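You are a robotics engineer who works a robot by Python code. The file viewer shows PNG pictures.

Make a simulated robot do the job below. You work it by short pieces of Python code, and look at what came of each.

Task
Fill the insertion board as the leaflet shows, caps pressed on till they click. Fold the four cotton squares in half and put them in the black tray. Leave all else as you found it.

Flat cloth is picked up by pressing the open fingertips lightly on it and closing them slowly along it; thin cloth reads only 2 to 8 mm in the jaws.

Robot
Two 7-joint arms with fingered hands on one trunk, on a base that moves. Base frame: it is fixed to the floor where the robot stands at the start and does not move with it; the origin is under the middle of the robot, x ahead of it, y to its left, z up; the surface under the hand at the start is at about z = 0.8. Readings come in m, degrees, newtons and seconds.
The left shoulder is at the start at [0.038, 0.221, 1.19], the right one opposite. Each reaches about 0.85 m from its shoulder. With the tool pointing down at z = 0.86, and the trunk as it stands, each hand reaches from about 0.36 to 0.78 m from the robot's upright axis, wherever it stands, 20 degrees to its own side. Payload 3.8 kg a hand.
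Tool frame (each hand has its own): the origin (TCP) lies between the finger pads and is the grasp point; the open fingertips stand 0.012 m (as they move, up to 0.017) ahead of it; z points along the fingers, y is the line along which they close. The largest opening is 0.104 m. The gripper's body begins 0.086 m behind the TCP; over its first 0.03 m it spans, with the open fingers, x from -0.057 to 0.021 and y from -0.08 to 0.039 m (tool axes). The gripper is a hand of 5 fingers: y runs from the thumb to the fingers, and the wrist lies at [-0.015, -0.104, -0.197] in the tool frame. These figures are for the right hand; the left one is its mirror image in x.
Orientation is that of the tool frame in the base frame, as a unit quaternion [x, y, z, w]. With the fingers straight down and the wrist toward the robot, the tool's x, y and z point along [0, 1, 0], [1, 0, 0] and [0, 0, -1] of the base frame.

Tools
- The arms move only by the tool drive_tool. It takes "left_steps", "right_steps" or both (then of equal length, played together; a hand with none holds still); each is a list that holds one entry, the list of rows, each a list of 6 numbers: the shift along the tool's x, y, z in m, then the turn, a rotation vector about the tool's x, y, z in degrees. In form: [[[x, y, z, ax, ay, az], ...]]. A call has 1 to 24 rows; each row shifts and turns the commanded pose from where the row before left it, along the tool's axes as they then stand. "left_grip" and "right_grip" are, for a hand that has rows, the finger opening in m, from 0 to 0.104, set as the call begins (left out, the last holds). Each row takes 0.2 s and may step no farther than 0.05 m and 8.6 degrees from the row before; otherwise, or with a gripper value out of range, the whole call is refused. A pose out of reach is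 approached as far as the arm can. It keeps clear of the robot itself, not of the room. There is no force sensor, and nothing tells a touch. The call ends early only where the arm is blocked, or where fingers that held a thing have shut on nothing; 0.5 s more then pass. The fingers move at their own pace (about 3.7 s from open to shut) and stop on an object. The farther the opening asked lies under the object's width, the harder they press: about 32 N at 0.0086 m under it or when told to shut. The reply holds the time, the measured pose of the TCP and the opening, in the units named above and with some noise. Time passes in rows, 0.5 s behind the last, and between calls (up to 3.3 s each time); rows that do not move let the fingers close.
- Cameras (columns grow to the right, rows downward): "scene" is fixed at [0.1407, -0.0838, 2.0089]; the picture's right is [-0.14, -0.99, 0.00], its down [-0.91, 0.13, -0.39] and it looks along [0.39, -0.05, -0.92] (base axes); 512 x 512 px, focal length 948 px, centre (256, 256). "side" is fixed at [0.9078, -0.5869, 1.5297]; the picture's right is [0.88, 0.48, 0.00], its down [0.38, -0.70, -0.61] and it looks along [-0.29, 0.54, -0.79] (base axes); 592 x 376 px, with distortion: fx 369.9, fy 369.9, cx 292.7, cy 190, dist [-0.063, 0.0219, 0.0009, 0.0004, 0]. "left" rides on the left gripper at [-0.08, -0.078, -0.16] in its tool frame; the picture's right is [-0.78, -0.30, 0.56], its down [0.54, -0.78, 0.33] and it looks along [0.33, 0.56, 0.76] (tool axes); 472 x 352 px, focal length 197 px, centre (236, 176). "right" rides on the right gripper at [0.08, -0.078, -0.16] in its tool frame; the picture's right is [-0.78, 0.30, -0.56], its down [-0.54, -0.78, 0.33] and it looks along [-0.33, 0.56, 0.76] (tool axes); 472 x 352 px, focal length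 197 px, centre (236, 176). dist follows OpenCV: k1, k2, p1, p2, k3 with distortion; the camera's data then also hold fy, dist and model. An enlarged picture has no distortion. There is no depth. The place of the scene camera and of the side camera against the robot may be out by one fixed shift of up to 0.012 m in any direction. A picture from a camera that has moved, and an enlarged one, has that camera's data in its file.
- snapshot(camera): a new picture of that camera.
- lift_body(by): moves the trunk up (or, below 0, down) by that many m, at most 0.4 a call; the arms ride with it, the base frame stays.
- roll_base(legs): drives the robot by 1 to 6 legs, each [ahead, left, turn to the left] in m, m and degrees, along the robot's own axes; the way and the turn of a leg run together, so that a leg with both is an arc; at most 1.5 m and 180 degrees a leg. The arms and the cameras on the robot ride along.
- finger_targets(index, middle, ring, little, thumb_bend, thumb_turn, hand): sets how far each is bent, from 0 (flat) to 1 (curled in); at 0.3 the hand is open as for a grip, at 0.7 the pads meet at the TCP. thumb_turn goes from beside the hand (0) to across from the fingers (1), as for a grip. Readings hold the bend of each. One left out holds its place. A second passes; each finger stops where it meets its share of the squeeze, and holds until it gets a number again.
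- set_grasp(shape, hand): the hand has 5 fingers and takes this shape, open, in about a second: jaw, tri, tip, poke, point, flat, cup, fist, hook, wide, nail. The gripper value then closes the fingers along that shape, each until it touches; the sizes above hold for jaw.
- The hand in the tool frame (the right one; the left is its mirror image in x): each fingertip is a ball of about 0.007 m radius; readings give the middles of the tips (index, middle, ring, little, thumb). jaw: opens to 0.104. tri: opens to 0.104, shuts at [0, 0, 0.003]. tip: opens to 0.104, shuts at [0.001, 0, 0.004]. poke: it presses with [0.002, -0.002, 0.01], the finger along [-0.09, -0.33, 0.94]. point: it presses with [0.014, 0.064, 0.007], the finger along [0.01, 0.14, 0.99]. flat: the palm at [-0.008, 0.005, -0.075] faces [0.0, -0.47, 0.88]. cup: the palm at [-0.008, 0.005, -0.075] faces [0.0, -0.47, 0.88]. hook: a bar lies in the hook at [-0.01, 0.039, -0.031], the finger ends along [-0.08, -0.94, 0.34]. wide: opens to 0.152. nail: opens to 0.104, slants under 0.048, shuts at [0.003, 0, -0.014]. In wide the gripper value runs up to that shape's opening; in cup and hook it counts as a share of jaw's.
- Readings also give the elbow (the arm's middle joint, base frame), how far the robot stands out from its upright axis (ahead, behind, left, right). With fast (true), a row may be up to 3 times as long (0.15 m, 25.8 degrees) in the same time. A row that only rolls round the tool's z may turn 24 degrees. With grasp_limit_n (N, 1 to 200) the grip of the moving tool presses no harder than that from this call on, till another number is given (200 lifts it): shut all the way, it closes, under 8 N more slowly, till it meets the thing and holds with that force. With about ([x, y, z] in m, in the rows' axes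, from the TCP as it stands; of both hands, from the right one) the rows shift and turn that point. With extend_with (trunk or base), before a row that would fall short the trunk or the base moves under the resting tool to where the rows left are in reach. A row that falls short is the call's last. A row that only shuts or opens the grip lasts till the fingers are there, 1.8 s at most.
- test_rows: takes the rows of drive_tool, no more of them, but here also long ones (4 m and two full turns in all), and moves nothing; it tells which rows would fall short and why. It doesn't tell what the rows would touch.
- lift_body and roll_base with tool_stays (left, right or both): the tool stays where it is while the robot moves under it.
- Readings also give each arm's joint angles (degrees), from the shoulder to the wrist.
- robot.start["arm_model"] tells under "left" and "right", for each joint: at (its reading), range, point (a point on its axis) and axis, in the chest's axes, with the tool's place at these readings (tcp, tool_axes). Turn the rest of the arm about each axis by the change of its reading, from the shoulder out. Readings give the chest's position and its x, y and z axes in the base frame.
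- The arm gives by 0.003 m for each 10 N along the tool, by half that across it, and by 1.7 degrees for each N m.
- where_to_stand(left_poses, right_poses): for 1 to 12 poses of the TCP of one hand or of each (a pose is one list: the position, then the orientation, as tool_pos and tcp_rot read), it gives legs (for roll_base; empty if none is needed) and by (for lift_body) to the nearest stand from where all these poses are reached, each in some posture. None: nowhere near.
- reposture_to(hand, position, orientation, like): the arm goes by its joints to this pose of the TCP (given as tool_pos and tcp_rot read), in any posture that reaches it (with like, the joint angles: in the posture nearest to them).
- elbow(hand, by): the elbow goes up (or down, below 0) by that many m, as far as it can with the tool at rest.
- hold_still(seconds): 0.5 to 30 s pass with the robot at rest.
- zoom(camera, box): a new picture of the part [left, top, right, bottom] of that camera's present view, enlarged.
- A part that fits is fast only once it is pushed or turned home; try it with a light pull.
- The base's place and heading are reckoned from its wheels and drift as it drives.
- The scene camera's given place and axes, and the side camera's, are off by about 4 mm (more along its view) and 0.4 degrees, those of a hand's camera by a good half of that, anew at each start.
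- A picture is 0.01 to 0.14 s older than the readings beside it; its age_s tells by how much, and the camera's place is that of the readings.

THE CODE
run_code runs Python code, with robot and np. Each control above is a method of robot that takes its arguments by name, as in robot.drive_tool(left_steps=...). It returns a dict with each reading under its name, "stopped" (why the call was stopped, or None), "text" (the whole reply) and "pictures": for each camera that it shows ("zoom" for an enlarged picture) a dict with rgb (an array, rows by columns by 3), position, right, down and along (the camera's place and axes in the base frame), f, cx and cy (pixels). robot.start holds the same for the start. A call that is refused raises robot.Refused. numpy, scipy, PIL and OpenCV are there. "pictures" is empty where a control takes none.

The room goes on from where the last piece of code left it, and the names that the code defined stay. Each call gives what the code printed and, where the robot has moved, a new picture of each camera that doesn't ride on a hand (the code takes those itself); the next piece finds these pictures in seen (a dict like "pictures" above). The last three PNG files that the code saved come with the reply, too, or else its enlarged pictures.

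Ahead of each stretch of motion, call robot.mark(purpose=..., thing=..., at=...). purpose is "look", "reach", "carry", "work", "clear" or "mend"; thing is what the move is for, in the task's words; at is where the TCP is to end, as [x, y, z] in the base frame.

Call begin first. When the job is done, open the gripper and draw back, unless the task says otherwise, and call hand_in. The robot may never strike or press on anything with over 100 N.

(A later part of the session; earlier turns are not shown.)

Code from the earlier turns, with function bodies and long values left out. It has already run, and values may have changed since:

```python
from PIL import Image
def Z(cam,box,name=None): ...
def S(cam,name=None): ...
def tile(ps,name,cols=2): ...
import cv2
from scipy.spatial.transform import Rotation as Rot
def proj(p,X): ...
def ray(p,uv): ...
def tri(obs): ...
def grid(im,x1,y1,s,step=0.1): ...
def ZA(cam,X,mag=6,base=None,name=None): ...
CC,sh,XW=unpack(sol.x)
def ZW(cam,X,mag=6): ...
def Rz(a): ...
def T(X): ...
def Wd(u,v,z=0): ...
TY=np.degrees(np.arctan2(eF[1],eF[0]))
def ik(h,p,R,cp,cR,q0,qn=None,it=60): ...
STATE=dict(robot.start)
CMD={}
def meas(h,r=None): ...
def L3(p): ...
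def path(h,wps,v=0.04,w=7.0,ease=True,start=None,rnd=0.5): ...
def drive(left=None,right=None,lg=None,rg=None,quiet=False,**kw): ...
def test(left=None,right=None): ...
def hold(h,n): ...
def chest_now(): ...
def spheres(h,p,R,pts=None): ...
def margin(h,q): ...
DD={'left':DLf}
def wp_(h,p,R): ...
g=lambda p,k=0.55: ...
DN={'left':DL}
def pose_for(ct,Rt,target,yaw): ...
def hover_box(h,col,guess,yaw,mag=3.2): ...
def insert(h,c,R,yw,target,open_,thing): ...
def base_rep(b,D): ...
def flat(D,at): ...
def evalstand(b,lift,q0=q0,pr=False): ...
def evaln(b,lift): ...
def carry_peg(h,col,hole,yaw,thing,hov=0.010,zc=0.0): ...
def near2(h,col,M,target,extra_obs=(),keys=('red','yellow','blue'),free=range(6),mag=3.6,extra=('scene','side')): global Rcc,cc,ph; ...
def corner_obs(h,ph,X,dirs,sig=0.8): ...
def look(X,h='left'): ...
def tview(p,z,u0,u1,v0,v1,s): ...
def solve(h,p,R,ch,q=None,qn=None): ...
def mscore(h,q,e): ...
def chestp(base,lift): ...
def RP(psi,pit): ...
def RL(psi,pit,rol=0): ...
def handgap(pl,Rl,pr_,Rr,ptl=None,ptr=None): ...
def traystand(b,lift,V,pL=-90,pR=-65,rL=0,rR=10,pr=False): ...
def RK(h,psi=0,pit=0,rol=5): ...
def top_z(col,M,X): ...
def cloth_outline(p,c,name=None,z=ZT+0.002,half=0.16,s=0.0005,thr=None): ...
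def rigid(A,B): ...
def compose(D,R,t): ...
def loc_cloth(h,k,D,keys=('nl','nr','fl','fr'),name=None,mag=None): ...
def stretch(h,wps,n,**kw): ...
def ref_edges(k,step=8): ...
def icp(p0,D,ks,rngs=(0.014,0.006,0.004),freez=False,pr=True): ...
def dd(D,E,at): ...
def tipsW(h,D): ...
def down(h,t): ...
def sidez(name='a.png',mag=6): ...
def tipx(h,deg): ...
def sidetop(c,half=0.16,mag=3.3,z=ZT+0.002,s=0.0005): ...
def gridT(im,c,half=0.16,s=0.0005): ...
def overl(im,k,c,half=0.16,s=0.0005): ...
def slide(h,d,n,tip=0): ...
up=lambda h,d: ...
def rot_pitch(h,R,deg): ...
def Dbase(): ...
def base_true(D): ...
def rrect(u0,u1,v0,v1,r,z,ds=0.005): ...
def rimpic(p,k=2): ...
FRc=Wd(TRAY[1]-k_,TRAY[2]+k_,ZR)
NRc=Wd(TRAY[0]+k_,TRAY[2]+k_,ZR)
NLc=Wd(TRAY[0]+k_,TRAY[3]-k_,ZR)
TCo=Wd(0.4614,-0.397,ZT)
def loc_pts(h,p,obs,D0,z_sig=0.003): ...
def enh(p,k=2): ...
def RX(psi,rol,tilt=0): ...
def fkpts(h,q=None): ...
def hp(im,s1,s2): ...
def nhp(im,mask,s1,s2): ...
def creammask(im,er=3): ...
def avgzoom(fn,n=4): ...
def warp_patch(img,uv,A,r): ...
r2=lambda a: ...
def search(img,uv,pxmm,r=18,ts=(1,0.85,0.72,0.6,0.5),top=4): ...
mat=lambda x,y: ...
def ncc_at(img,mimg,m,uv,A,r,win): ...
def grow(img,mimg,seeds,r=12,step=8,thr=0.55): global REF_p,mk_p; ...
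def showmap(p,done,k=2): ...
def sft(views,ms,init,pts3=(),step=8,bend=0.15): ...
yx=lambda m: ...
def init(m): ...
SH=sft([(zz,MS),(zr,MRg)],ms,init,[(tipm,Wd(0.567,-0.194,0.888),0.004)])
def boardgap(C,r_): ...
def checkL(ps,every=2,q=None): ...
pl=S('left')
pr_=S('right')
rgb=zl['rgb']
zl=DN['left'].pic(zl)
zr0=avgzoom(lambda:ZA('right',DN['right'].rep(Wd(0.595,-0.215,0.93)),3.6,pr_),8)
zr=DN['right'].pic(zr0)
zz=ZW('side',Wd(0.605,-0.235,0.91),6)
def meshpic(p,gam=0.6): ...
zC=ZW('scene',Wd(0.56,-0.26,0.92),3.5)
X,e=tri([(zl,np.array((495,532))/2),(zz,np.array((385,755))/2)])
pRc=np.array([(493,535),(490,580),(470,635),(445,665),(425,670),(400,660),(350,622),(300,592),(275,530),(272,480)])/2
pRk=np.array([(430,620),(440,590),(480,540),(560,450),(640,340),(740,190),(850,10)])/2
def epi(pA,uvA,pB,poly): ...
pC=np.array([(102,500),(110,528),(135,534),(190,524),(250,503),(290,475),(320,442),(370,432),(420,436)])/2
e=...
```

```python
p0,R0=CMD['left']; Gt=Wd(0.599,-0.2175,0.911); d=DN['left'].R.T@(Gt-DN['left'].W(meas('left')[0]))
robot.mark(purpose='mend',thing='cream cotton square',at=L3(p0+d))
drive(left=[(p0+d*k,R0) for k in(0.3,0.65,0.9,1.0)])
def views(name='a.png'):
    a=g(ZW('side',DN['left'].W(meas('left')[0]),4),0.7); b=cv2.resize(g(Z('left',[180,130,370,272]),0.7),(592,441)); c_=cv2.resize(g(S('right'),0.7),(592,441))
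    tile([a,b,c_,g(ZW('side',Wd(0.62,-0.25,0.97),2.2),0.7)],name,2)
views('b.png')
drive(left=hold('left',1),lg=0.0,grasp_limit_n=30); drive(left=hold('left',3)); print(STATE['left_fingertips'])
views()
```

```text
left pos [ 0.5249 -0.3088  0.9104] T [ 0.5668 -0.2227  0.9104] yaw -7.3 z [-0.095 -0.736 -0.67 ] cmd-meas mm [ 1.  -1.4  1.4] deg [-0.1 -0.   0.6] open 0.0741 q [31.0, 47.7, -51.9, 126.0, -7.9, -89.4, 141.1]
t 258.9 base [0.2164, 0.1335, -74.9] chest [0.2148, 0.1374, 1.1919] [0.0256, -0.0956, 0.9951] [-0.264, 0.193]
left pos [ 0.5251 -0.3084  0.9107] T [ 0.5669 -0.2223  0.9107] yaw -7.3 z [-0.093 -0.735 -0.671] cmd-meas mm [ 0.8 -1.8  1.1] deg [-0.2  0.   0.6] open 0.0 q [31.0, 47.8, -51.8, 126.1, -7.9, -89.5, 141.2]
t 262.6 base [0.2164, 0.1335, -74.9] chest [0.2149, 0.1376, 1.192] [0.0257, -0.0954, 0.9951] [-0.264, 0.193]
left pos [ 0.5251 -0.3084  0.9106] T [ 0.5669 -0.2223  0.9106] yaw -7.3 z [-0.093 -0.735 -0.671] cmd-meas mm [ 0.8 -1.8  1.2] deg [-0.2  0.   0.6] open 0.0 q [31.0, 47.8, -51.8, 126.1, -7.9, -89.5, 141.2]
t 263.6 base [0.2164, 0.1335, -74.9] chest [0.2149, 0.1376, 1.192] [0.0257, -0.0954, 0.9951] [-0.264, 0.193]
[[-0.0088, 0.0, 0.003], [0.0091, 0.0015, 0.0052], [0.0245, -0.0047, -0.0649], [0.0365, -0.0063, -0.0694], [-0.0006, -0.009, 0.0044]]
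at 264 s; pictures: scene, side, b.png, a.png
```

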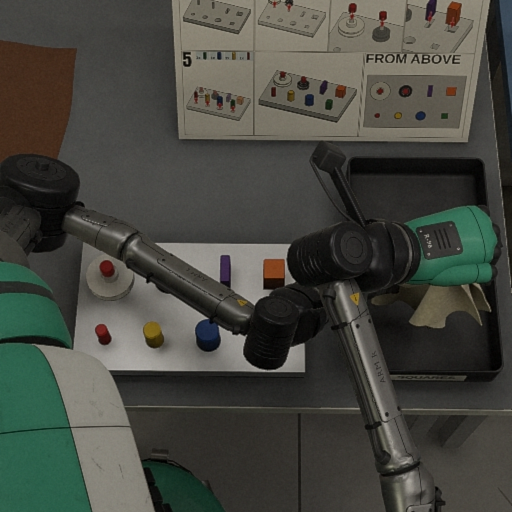

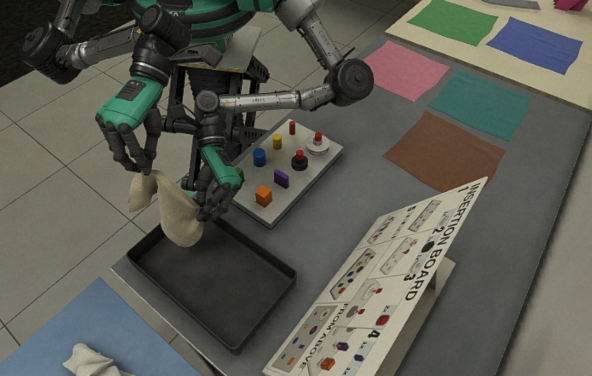

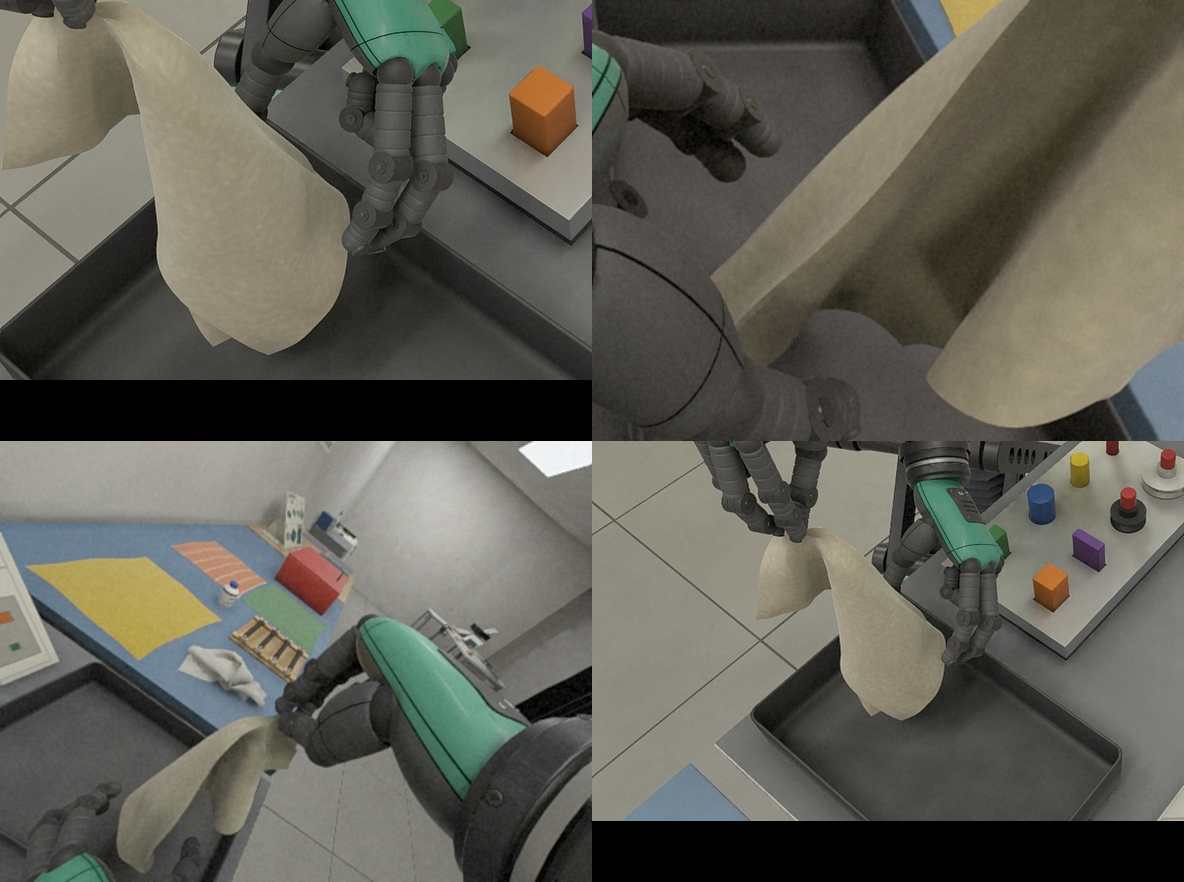

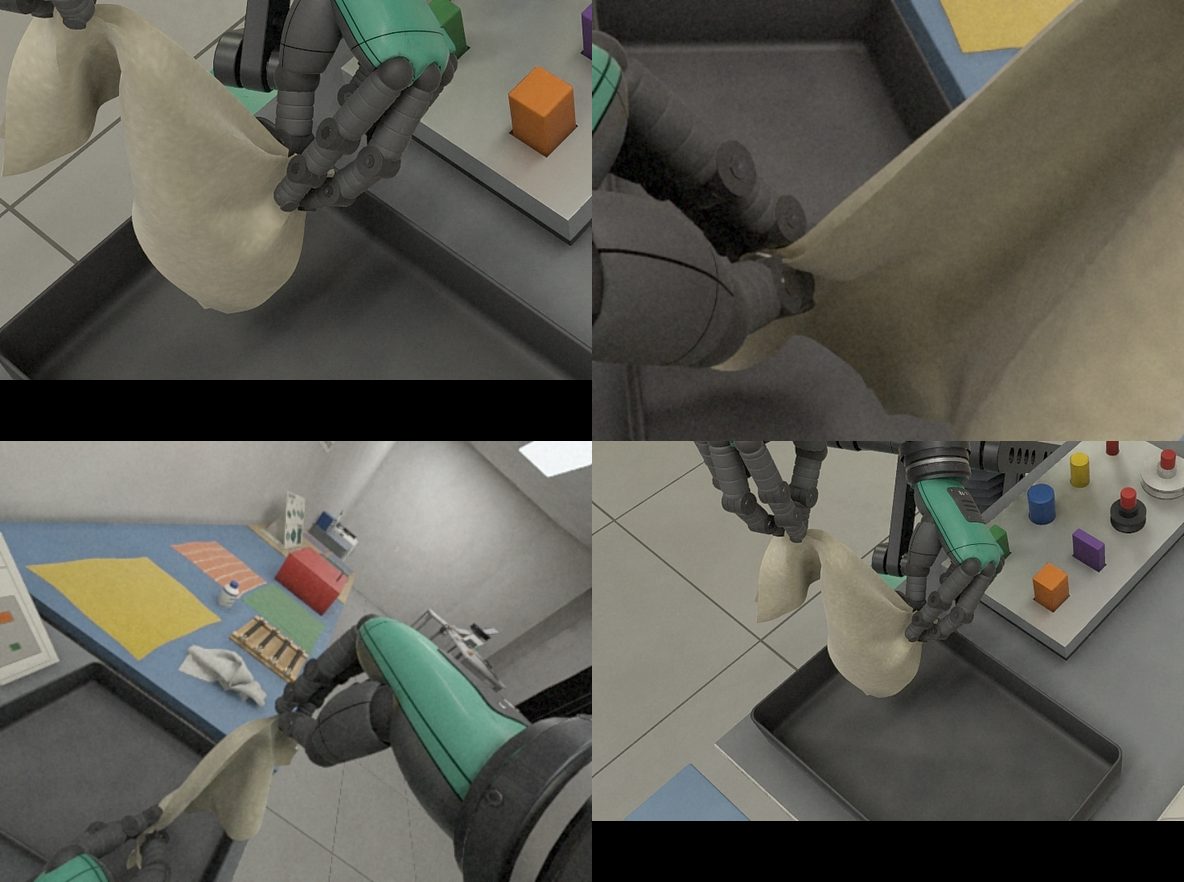

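```python
from scipy.spatial.transform import Slerp
def slerp(A,B,t): return Slerp([0,1],Rot.from_matrix([A,B]))([t]).as_matrix()[0]
def tcpW(h): return DN[h].W(CMD[h][0]),DN[h].R@CMD[h][1]
for h in('left','right'): DD[h]=flat(DN[h],CMD[h][0])
def check2(psl,psr,every=2):
    q={h:np.array(STATE[h+'_joint angles']) for h in('left','right')}
    for i,(a,b) in enumerate(zip(psl,psr)):
        o={};s=''
        for h,(p,R) in(('left',a),('right',b)):
            q[h],e,pts=ik(h,p,R,*chest_now(),q[h]); D=DD[h]; pw_=(D.R@pts.T).T+D.t; o[h]=(D.W(p),D.R@R,pw_); C,r_=spheres(h,*o[h])
            s+='%s %s e%.3f m%.0f q2 %.0f brd %.2f '%(h[0],T(D.W(p)).round(3),e,margin(h,q[h]),q[h][1],boardgap(C,r_))
        if i%every==0 or i==len(psl)-1: print(i,s,'gap %.3f'%handgap(*o['left'][:2],*o['right'][:2],o['left'][2],o['right'][2]),'dist %.3f'%np.linalg.norm(o['left'][0]-o['right'][0]))
pL0,RL0=DD['left'].W(CMD['left'][0]),DD['left'].R@CMD['left'][1]; pR0,RR0=DD['right'].W(CMD['right'][0]),DD['right'].R@CMD['right'][1]
pR1=Wd(0.56,-0.30,1.005); d1=Wd(0.185,0,-0.03); d0=pL0-pR0; RL1=RL(-88,12,-5); RR1=RL(-77,15,12)
n=19; psl=[];psr=[]
for k in range(1,n+1):
    t=k/n; t=0.75*t+0.25*(3*t*t-2*t**3); tr_=np.clip((t-0.25)/0.75,0,1)
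    pr1=pR0+(pR1-pR0)*(3*tr_**2-2*tr_**3); d=d0*(1-t)+d1*t+Wd(0,0.03)*np.sin(np.pi*t); L_=np.linalg.norm(d0)*(1-t)+np.linalg.norm(d1)*t-0.004*np.sin(np.pi*t); d*=L_/np.linalg.norm(d)
    psl.append(wp_('left',pr1+d,slerp(RL0,RL1,t))); psr.append(wp_('right',pr1,slerp(RR0,RR1,t)))
check2(psl,psr); t=test(left=psl,right=psr)
```

```text
0 l [ 0.606 -0.216  0.915] e0.000 m17 q2 51 brd 0.05 r [ 0.562 -0.273  1.085] e0.000 m12 q2 -4 brd 0.25  gap 0.039 dist 0.185
2 l [ 0.623 -0.21   0.923] e0.000 m15 q2 58 brd 0.06 r [ 0.562 -0.273  1.085] e0.000 m12 q2 -4 brd 0.25  gap 0.043 dist 0.184
4 l [ 0.641 -0.206  0.934] e0.000 m15 q2 66 brd 0.08 r [ 0.562 -0.273  1.085] e0.000 m12 q2 -4 brd 0.25  gap 0.049 dist 0.183
6 l [ 0.662 -0.205  0.945] e0.000 m17 q2 73 brd 0.10 r [ 0.562 -0.274  1.081] e0.000 m12 q2 -4 brd 0.25  gap 0.053 dist 0.182
8 l [ 0.682 -0.212  0.949] e0.000 m22 q2 76 brd 0.10 r [ 0.562 -0.278  1.069] e0.000 m14 q2 -3 brd 0.24  gap 0.058 dist 0.182
10 l [ 0.702 -0.226  0.95 ] e0.000 m29 q2 75 brd 0.11 r [ 0.561 -0.284  1.051] e0.000 m16 q2 -2 brd 0.23  gap 0.044 dist 0.183
12 l [ 0.719 -0.246  0.951] e0.000 m39 q2 71 brd 0.13 r [ 0.561 -0.291  1.033] e0.000 m18 q2 -1 brd 0.22  gap 0.035 dist 0.184
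14 l [ 0.732 -0.267  0.956] e0.000 m48 q2 66 brd 0.15 r [ 0.56  -0.296  1.017] e0.000 m20 q2 -0 brd 0.21  gap 0.033 dist 0.185
16 l [ 0.74  -0.286  0.964] e0.000 m57 q2 60 brd 0.18 r [ 0.56  -0.299  1.008] e0.000 m21 q2 0 brd 0.20  gap 0.036 dist 0.186
18 l [ 0.745 -0.3    0.975] e0.000 m65 q2 55 brd 0.20 r [ 0.56  -0.3    1.005] e0.000 m21 q2 0 brd 0.20  gap 0.043 dist 0.187
every row is in reach
left fingertips at the last pose, as now bent (base frame): [[0.643, -0.417, 0.972], [0.66, -0.421, 0.969], [0.685, -0.405, 1.035], [0.697, -0.406, 1.039], [0.653, -0.41, 0.968]]
right fingertips at the last pose, as now bent (base frame): [[0.478, -0.386, 0.996], [0.461, -0.386, 0.994], [0.435, -0.365, 1.055], [0.423, -0.364, 1.057], [0.47, -0.377, 0.993]]
at 264 s; pictures: scene, side
```

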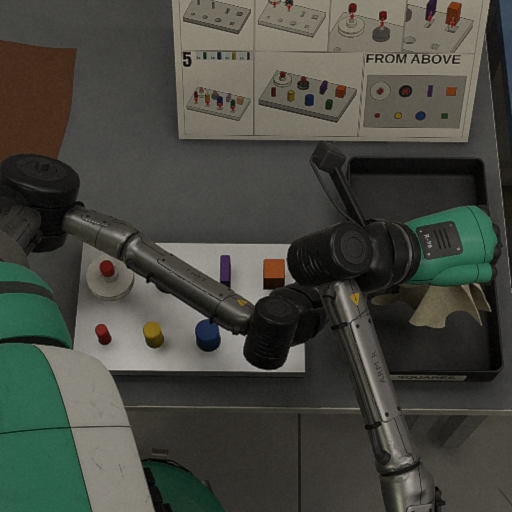

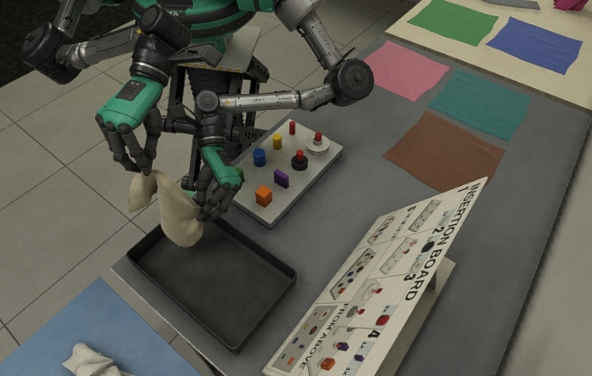

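```python
robot.mark(purpose='mend',thing='cream cotton square',at=L3(psl[-1][0]))
drive(left=psl,right=psr)
def hang(X=Wd(0.65,-0.30,0.95)):
    z=ZW('side',X,2.4); Image.fromarray(cv2.resize(g(z,0.7),None,fx=1.7,fy=1.7)).save('a.png')
    pl,pr_=S('left'),S('right')
    tile([cv2.resize(g(pl,0.7),None,fx=1.7,fy=1.7),cv2.resize(g(pr_,0.7),None,fx=1.7,fy=1.7)],'b.png',2); return z,pl,pr_
z,pl,pr_=hang()
```

```text
left pos [ 0.6519 -0.4178  0.9737] T [ 0.7093 -0.3105  0.9737] yaw -98.2 z [-0.124 -0.19  -0.974] cmd-meas mm [ 1.2 -0.2  1. ] deg [0.1 0.  0.3] open 0.0 q [68.0, 54.9, -57.2, 79.3, 83.1, -48.0, -6.3]
right pos [ 0.4702 -0.3878  0.9974] T [ 0.5252 -0.3093  0.9974] yaw -91.1 z [ 0.149 -0.292 -0.945] cmd-meas mm [-0.7 -0.4  0.1] deg [-0.1  0.1  0.1] open 0.0 q [78.6, 2.2, -78.1, 84.4, 17.2, -92.3, 91.0]
t 268.1 base [0.2164, 0.1335, -74.9] chest [0.2149, 0.1379, 1.1927] [0.0257, -0.0945, 0.9952] [-0.264, 0.193]
at 268 s; pictures: scene, side, a.png, b.png
```

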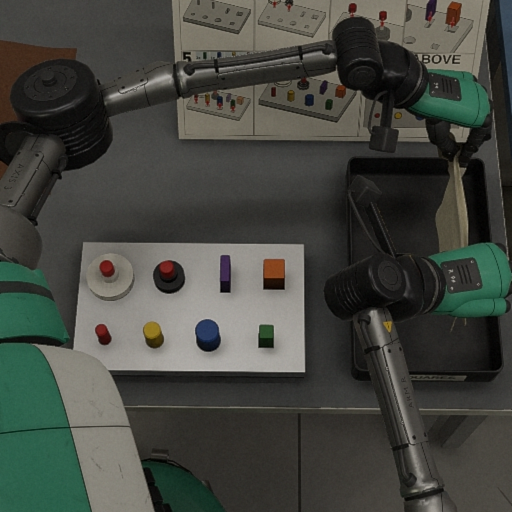

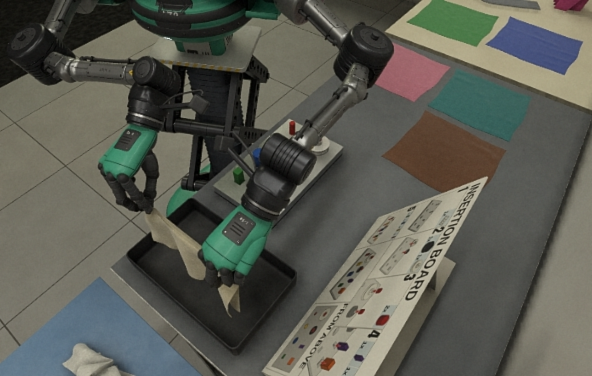

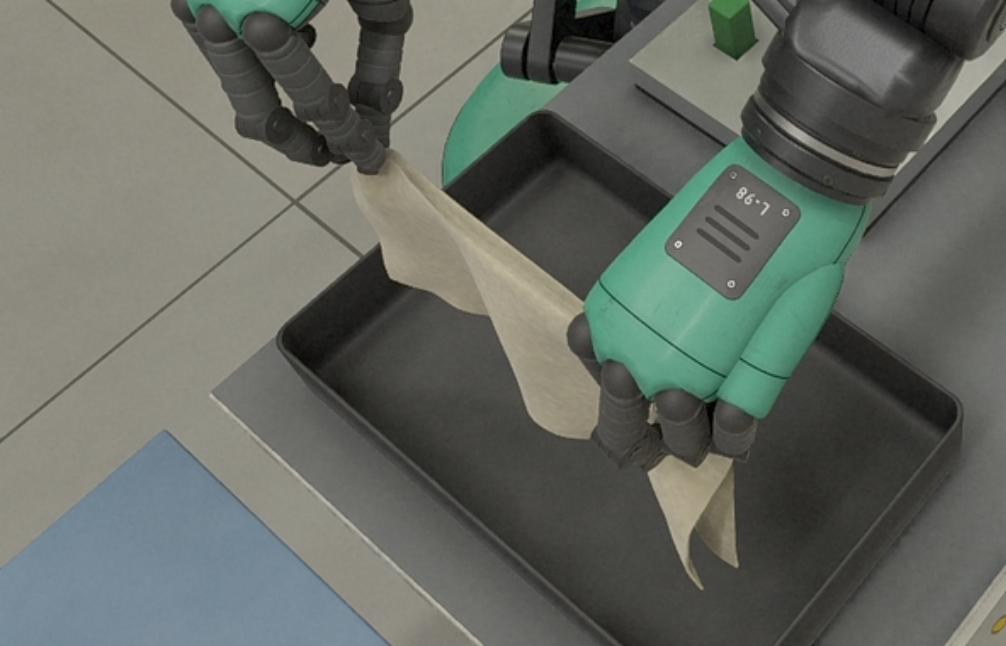

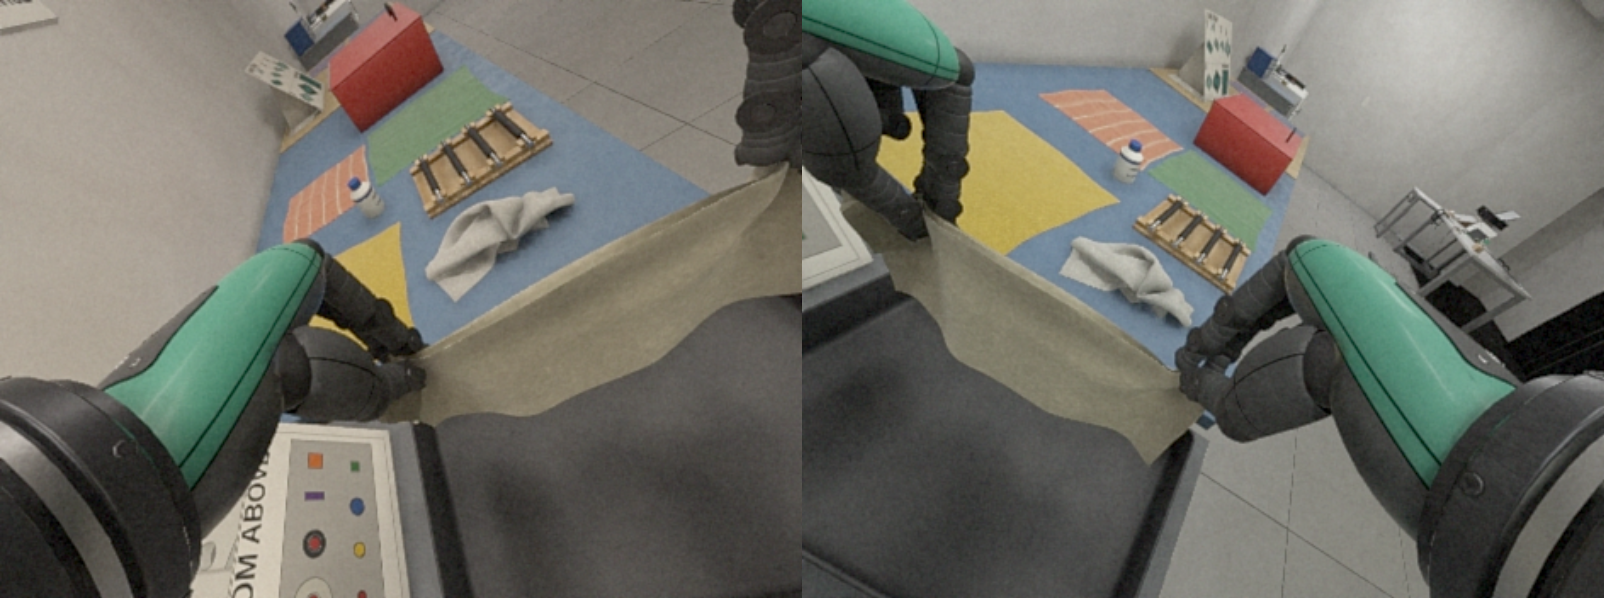

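```python
def pairpath(wps,uR,uL,RLw,RRw,dzL=-0.004,v=0.022):
    a=[wp_('left',Wd(uL,vv,zz_+dzL),RLw) for vv,zz_ in wps]; b=[wp_('right',Wd(uR,vv,zz_),RRw) for vv,zz_ in wps]
    n=max(len(path('left',a,v=v)),len(path('right',b,v=v)))
    return stretch('left',a,n),stretch('right',b,n)
psl,psr=pairpath([(-0.392,0.99),(-0.392,0.935),(-0.32,0.905),(-0.262,0.866),(-0.229,0.846)],0.556,0.745,RL(-88,14,-5),RL(-78,14,12))
check2(psl,psr,3); t=test(left=psl,right=psr)
if 'every row' in t:
    robot.mark(purpose='carry',thing='folded cream cotton square',at=L3(psl[-1][0]))
    drive(left=psl,right=psr); z,pl,pr_=hang(Wd(0.65,-0.27,0.85))
```

```text
0 l [ 0.745 -0.313  0.976] e0.000 m67 q2 52 brd 0.19 r [ 0.559 -0.313  1.003] e0.000 m25 q2 3 brd 0.21  gap 0.042 dist 0.187
3 l [ 0.745 -0.375  0.983] e0.000 m57 q2 39 brd 0.19 r [ 0.557 -0.375  0.991] e0.000 m27 q2 4 brd 0.25  gap 0.040 dist 0.188
6 l [ 0.745 -0.382  0.931] e0.000 m52 q2 36 brd 0.17 r [ 0.556 -0.383  0.936] e0.000 m27 q2 4 brd 0.21  gap 0.040 dist 0.189
9 l [ 0.745 -0.326  0.902] e0.000 m68 q2 48 brd 0.16 r [ 0.556 -0.327  0.907] e0.000 m26 q2 3 brd 0.16  gap 0.040 dist 0.189
12 l [ 0.745 -0.273  0.869] e0.000 m64 q2 57 brd 0.13 r [ 0.556 -0.273  0.874] e0.000 m24 q2 1 brd 0.10  gap 0.040 dist 0.189
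15 l [ 0.745 -0.229  0.842] e0.000 m58 q2 64 brd 0.09 r [ 0.556 -0.229  0.846] e0.000 m21 q2 -2 brd 0.06  gap 0.040 dist 0.189
every row is in reach
left fingertips at the last pose, as now bent (base frame): [[0.657, -0.348, 0.839], [0.674, -0.352, 0.836], [0.7, -0.333, 0.902], [0.712, -0.334, 0.905], [0.668, -0.343, 0.836]]
right fingertips at the last pose, as now bent (base frame): [[0.487, -0.315, 0.837], [0.471, -0.315, 0.835], [0.445, -0.295, 0.896], [0.432, -0.294, 0.898], [0.48, -0.306, 0.835]]
left pos [ 0.6657 -0.348   0.8402] T [ 0.712  -0.2394  0.8402] yaw -98.1 z [-0.126 -0.221 -0.967] cmd-meas mm [ 0.9 -0.3  1.5] deg [0.  0.3 0.4] open 0.0 q [48.6, 64.2, -58.6, 86.2, 88.9, -27.2, -14.9]
right pos [ 0.4796 -0.3177  0.8386] T [ 0.5235 -0.2386  0.8386] yaw -91.7 z [ 0.155 -0.277 -0.948] cmd-meas mm [-0.4 -0.1 -0.1] deg [ 0.1  0.2 -0.2] open 0.0 q [63.3, -1.4, -89.7, 81.1, 4.0, -88.5, 104.8]
t 272.0 base [0.2164, 0.1335, -74.9] chest [0.2148, 0.1377, 1.1919] [0.0257, -0.0955, 0.9951] [-0.264, 0.193]
at 272 s; pictures: scene, side, a.png, b.png
```

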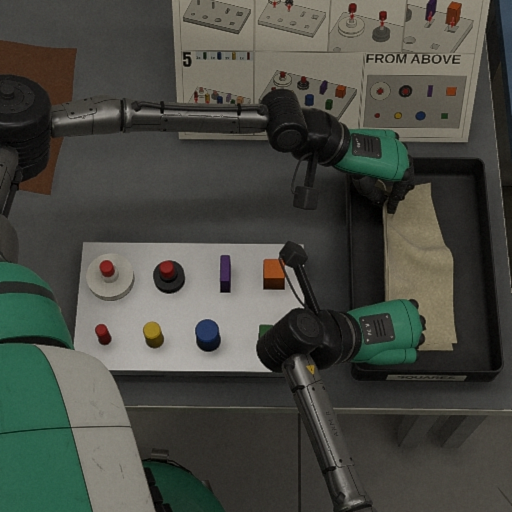

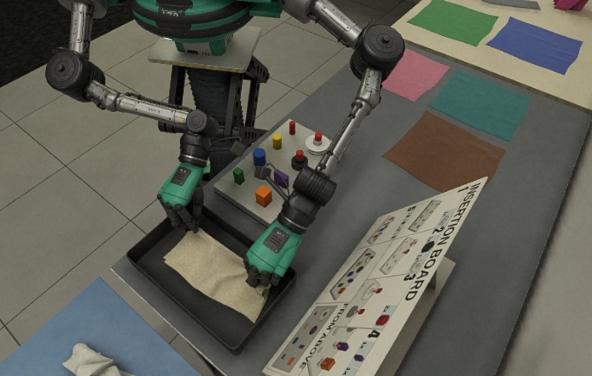

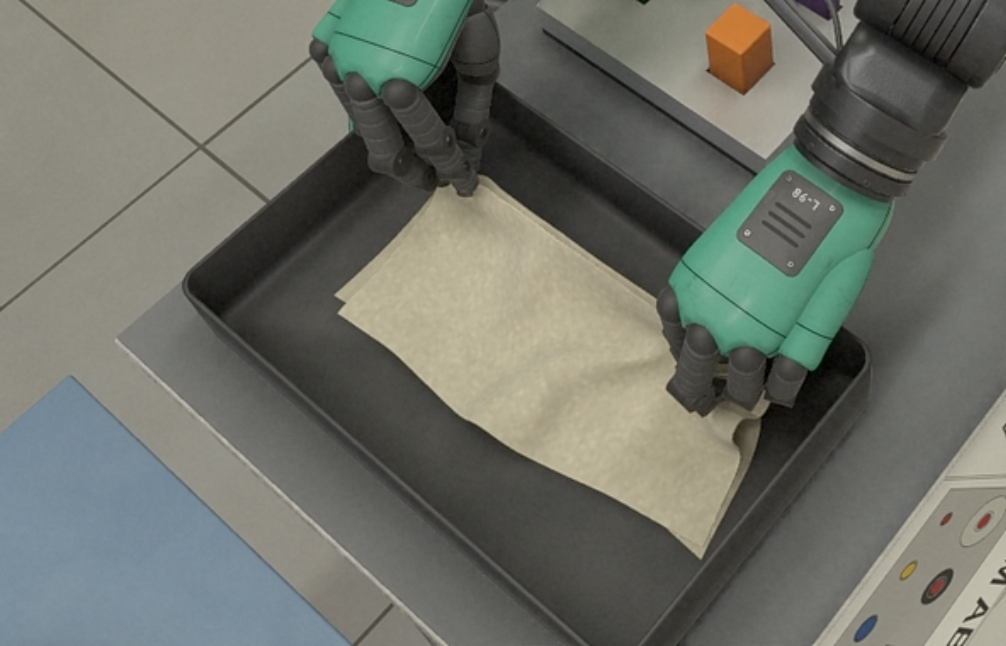

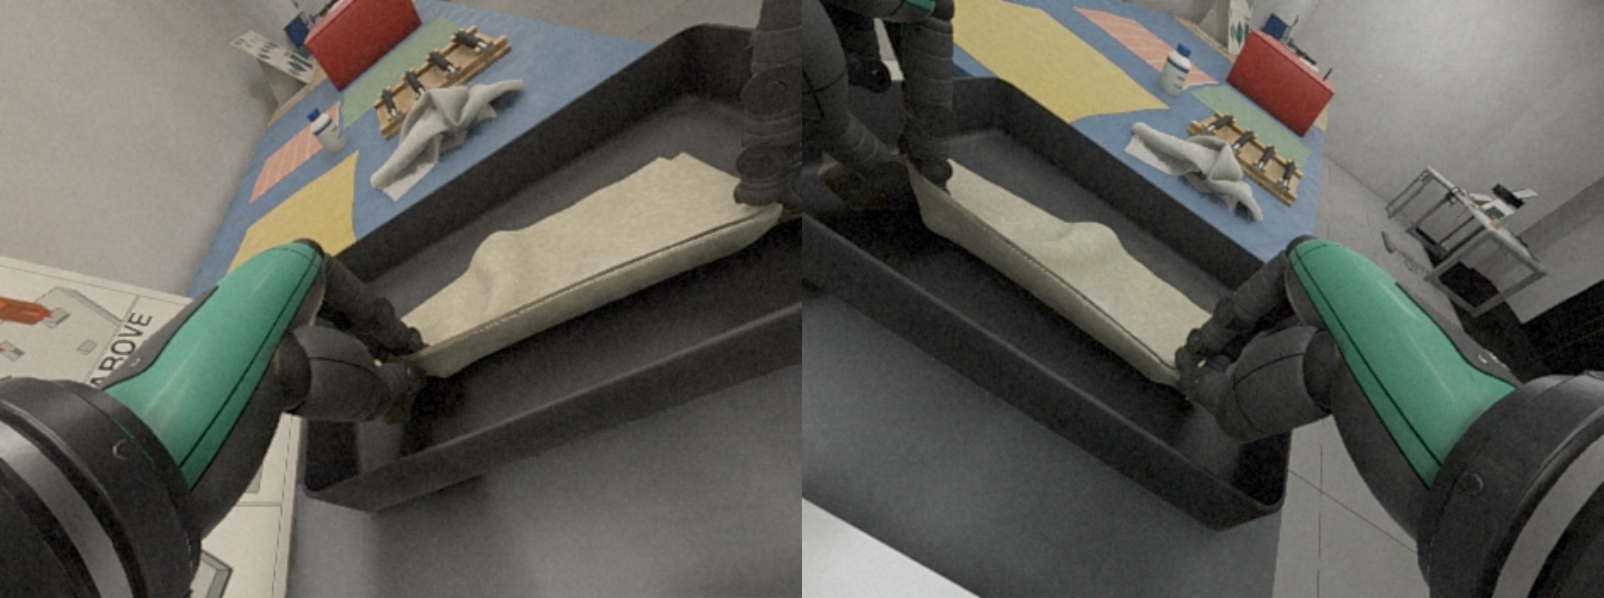

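```python
def traytop(z=0.806,name='a.png'):
    ims=[]
    for cam,mag in(('scene',2.0),('side',2.2)):
        p=ZW(cam,Wd(0.655,-0.268,0.82),mag); im=g(dict(rgb=tview(p,z,0.47,0.84,-0.39,-0.145,0.0005)),0.7)
        cv2.rectangle(im,(int((-0.145+0.176)/0.0005),int((0.84-0.805)/0.0005)),(int((-0.145+0.359)/0.0005),int((0.84-0.5015)/0.0005)),(0,255,255),1)
        ims.append(grid(im,0.84,-0.145,0.0005,0.02))
    tile(ims,name,2)
traytop()
ims=[g(ZW('side',Wd(0.77,-0.24,0.83),6),0.6),cv2.resize(g(Z('left',[190,160,330,265]),0.6),(592,441))]; tile(ims,'b.png',2)
```

```text
at 272 s; pictures: a.png, b.png
```

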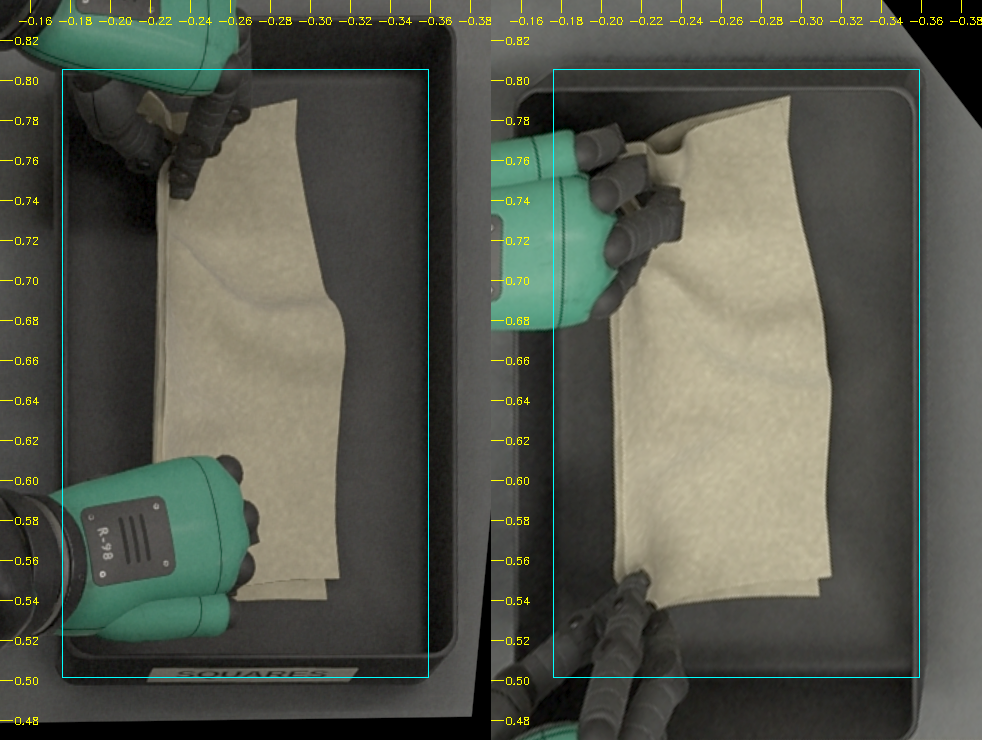

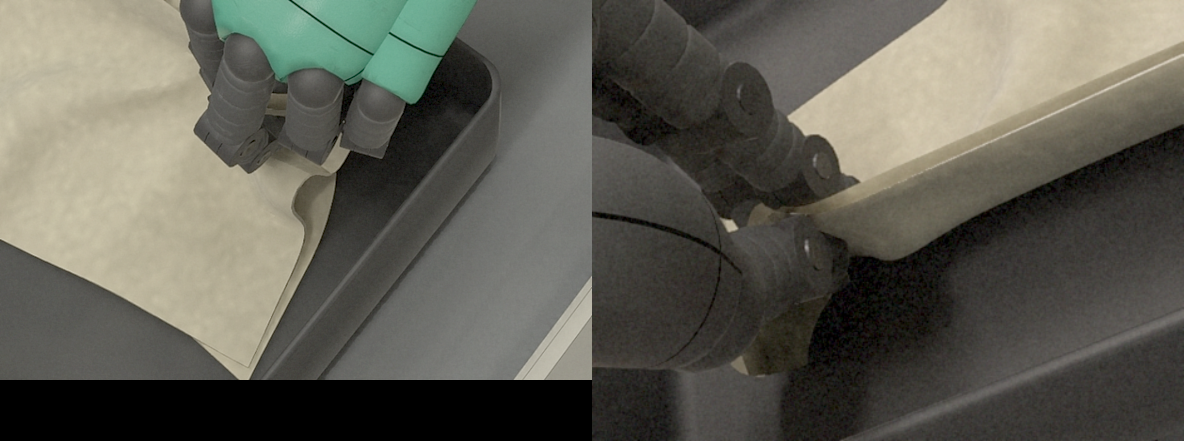

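```python
robot.mark(purpose='clear',thing='folded cream cotton square',at=L3(CMD['left'][0]+[0,0,0.1]))
drive(left=hold('left',1),right=hold('right',1),lg=0.028,rg=0.028)
z,pl,pr_=hang(Wd(0.65,-0.27,0.85)); traytop(name='c.png')
```

```text
left pos [ 0.6672 -0.3479  0.8412] T [ 0.7135 -0.239   0.8412] yaw -98.1 z [-0.126 -0.221 -0.967] cmd-meas mm [-0.6 -0.4  0.5] deg [0.  0.3 0.4] open 0.03 q [48.7, 64.2, -58.4, 86.0, 89.3, -27.5, -15.3]
right pos [ 0.4787 -0.318   0.8386] T [ 0.5226 -0.2391  0.8386] yaw -91.6 z [ 0.151 -0.277 -0.949] cmd-meas mm [ 0.5  0.2 -0.1] deg [ 0.1 -0.1 -0.2] open 0.0297 q [63.3, -1.3, -89.7, 81.2, 4.2, -88.5, 104.6]
t 273.5 base [0.2164, 0.1335, -74.9] chest [0.2148, 0.1376, 1.1919] [0.0258, -0.0956, 0.9951] [-0.264, 0.193]
at 274 s; pictures: scene, side, a.png, b.png, c.png
```

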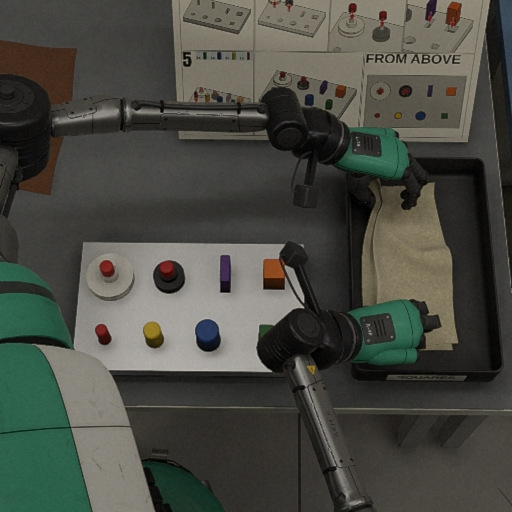

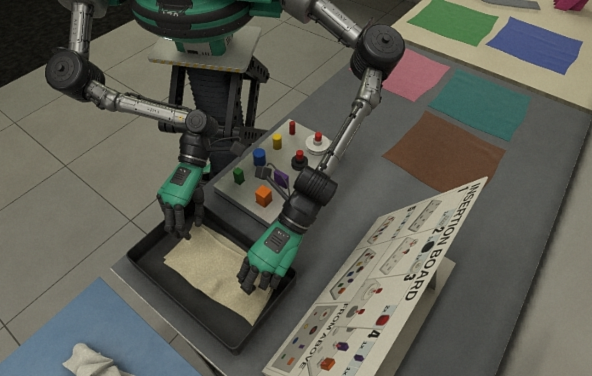

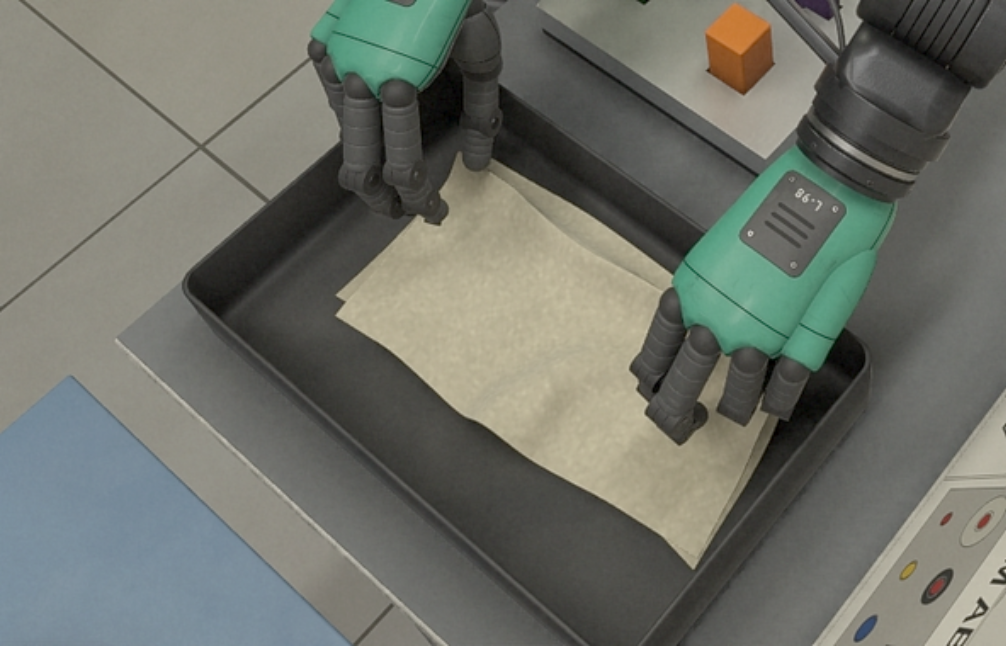

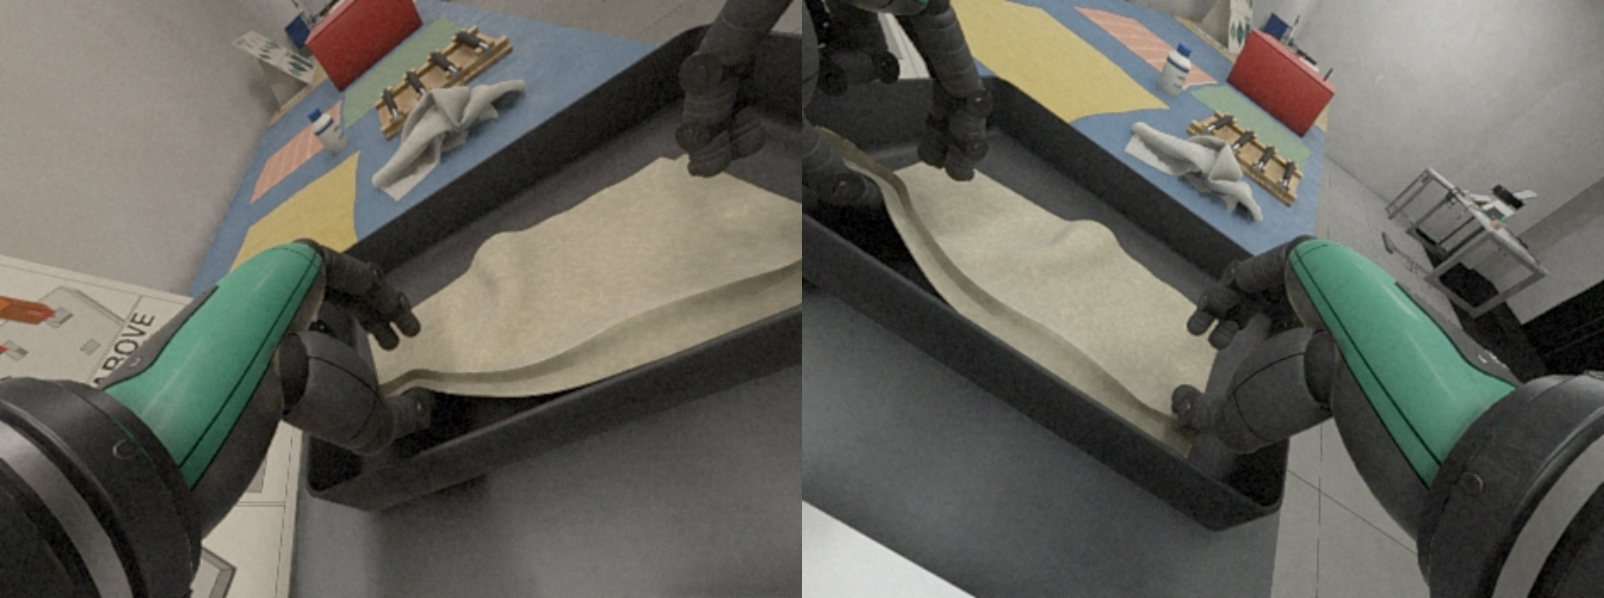

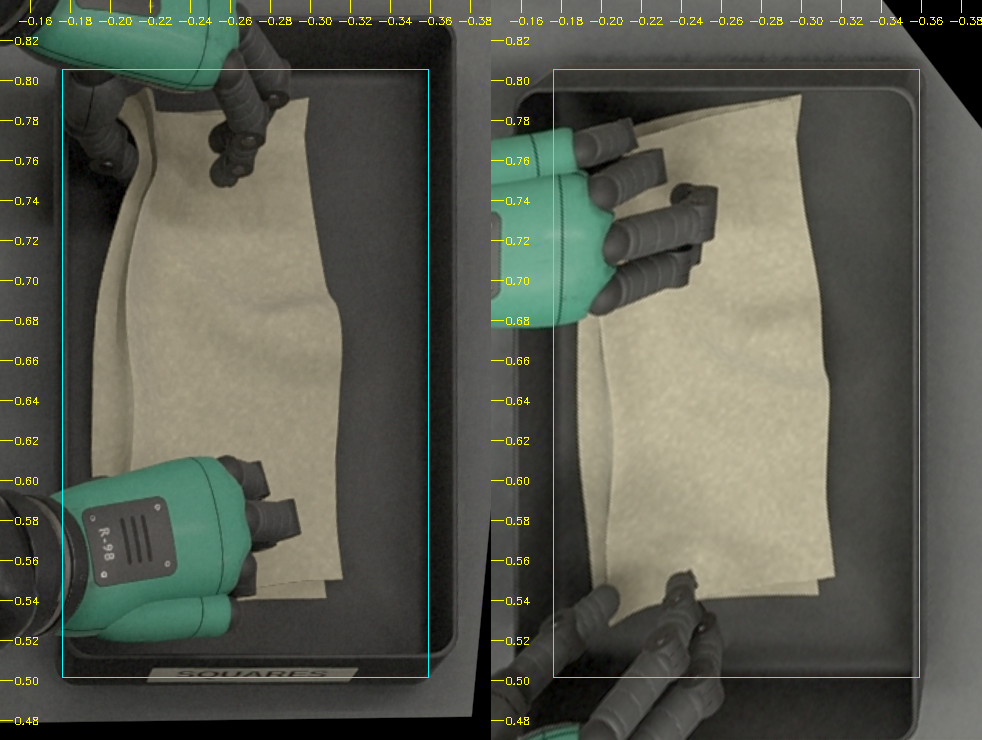

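```python
def robot_pose(h,ahead,left,z,pit=3):
    "reported pose from a robot-relative one; z is true"
    x,y,a=STATE['robot x, y, heading']; p=Rz(a)@np.array([ahead,left,0])+[x,y,z-ZOFF[h]]
    return p,Rz(a-TY)@RK(h,0,pit,4 if h=='left' else 3.5)
ZOFF={'left':0.0015,'right':0.0072}
def to_ready(ahead=0.545):
    W={}
    for h,s in(('left',1),('right',-1)):
        p,R=CMD[h]; W[h]=[(p+[0,0,0.085],R),robot_pose(h,ahead,s*0.106,0.94)]
    n=max(len(path(h,W[h])) for h in W); return stretch('left',W['left'],n),stretch('right',W['right'],n)
psl,psr=to_ready(); check2(psl,psr); t=test(left=psl,right=psr)
if 'every row' in t:
    robot.mark(purpose='clear',thing='folded cream cotton square',at=L3(psl[-1][0]))
    drive(left=psl,right=psr); traytop()
    Image.fromarray(cv2.resize(g(ZW('side',Wd(0.65,-0.26,0.82),2.6),0.7),None,fx=1.7,fy=1.7)).save('b.png')
```

```text
0 l [ 0.745 -0.229  0.863] e0.000 m56 q2 66 brd 0.10 r [ 0.556 -0.229  0.869] e0.000 m22 q2 -1 brd 0.06  gap 0.040 dist 0.189
2 l [ 0.726 -0.234  0.924] e0.000 m47 q2 69 brd 0.12 r [ 0.53  -0.248  0.931] e0.000 m20 q2 6 brd 0.12  gap 0.042 dist 0.196
4 l [ 0.66  -0.253  0.932] e0.000 m38 q2 63 brd 0.13 r [ 0.466 -0.294  0.935] e0.000 m26 q2 21 brd 0.17  gap 0.031 dist 0.198
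6 l [ 0.594 -0.271  0.936] e0.000 m34 q2 52 brd 0.15 r [ 0.403 -0.339  0.938] e0.000 m35 q2 35 brd 0.24  gap 0.022 dist 0.203
8 l [ 0.546 -0.285  0.939] e0.000 m35 q2 43 brd 0.15 r [ 0.357 -0.372  0.94 ] e0.000 m35 q2 44 brd 0.29  gap 0.019 dist 0.209
every row is in reach
left fingertips at the last pose, as now bent (base frame): [[0.456, -0.387, 0.935], [0.474, -0.382, 0.934], [0.485, -0.347, 0.991], [0.497, -0.343, 0.996], [0.454, -0.343, 0.933]]
right fingertips at the last pose, as now bent (base frame): [[0.27, -0.438, 0.931], [0.253, -0.443, 0.93], [0.226, -0.418, 0.986], [0.214, -0.42, 0.993], [0.251, -0.399, 0.929]]
left pos [ 0.4606 -0.3636  0.9372] T [ 0.5119 -0.2869  0.9372] yaw -75.0 z [-0.05  -0.067 -0.997] cmd-meas mm [ 0.1 -1.5  1.3] deg [-0.1  0.2  0.3] open 0.03 q [63.5, 42.7, -63.0, 109.6, 36.5, -77.3, 61.1]
right pos [ 0.2565 -0.4203  0.9333] T [ 0.3192 -0.3749  0.9333] yaw -74.9 z [ 0.074 -0.039 -0.997] cmd-meas mm [-0.5  0.  -0.5] deg [ 0.2  0.1 -0.2] open 0.0291 q [70.4, 44.0, -71.6, 108.9, 38.9, -74.1, 65.2]
t 275.8 base [0.2164, 0.1336, -74.9] chest [0.2148, 0.1375, 1.1917] [0.0258, -0.0959, 0.9951] [-0.264, 0.193]
at 276 s; pictures: scene, side, a.png, b.png
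```

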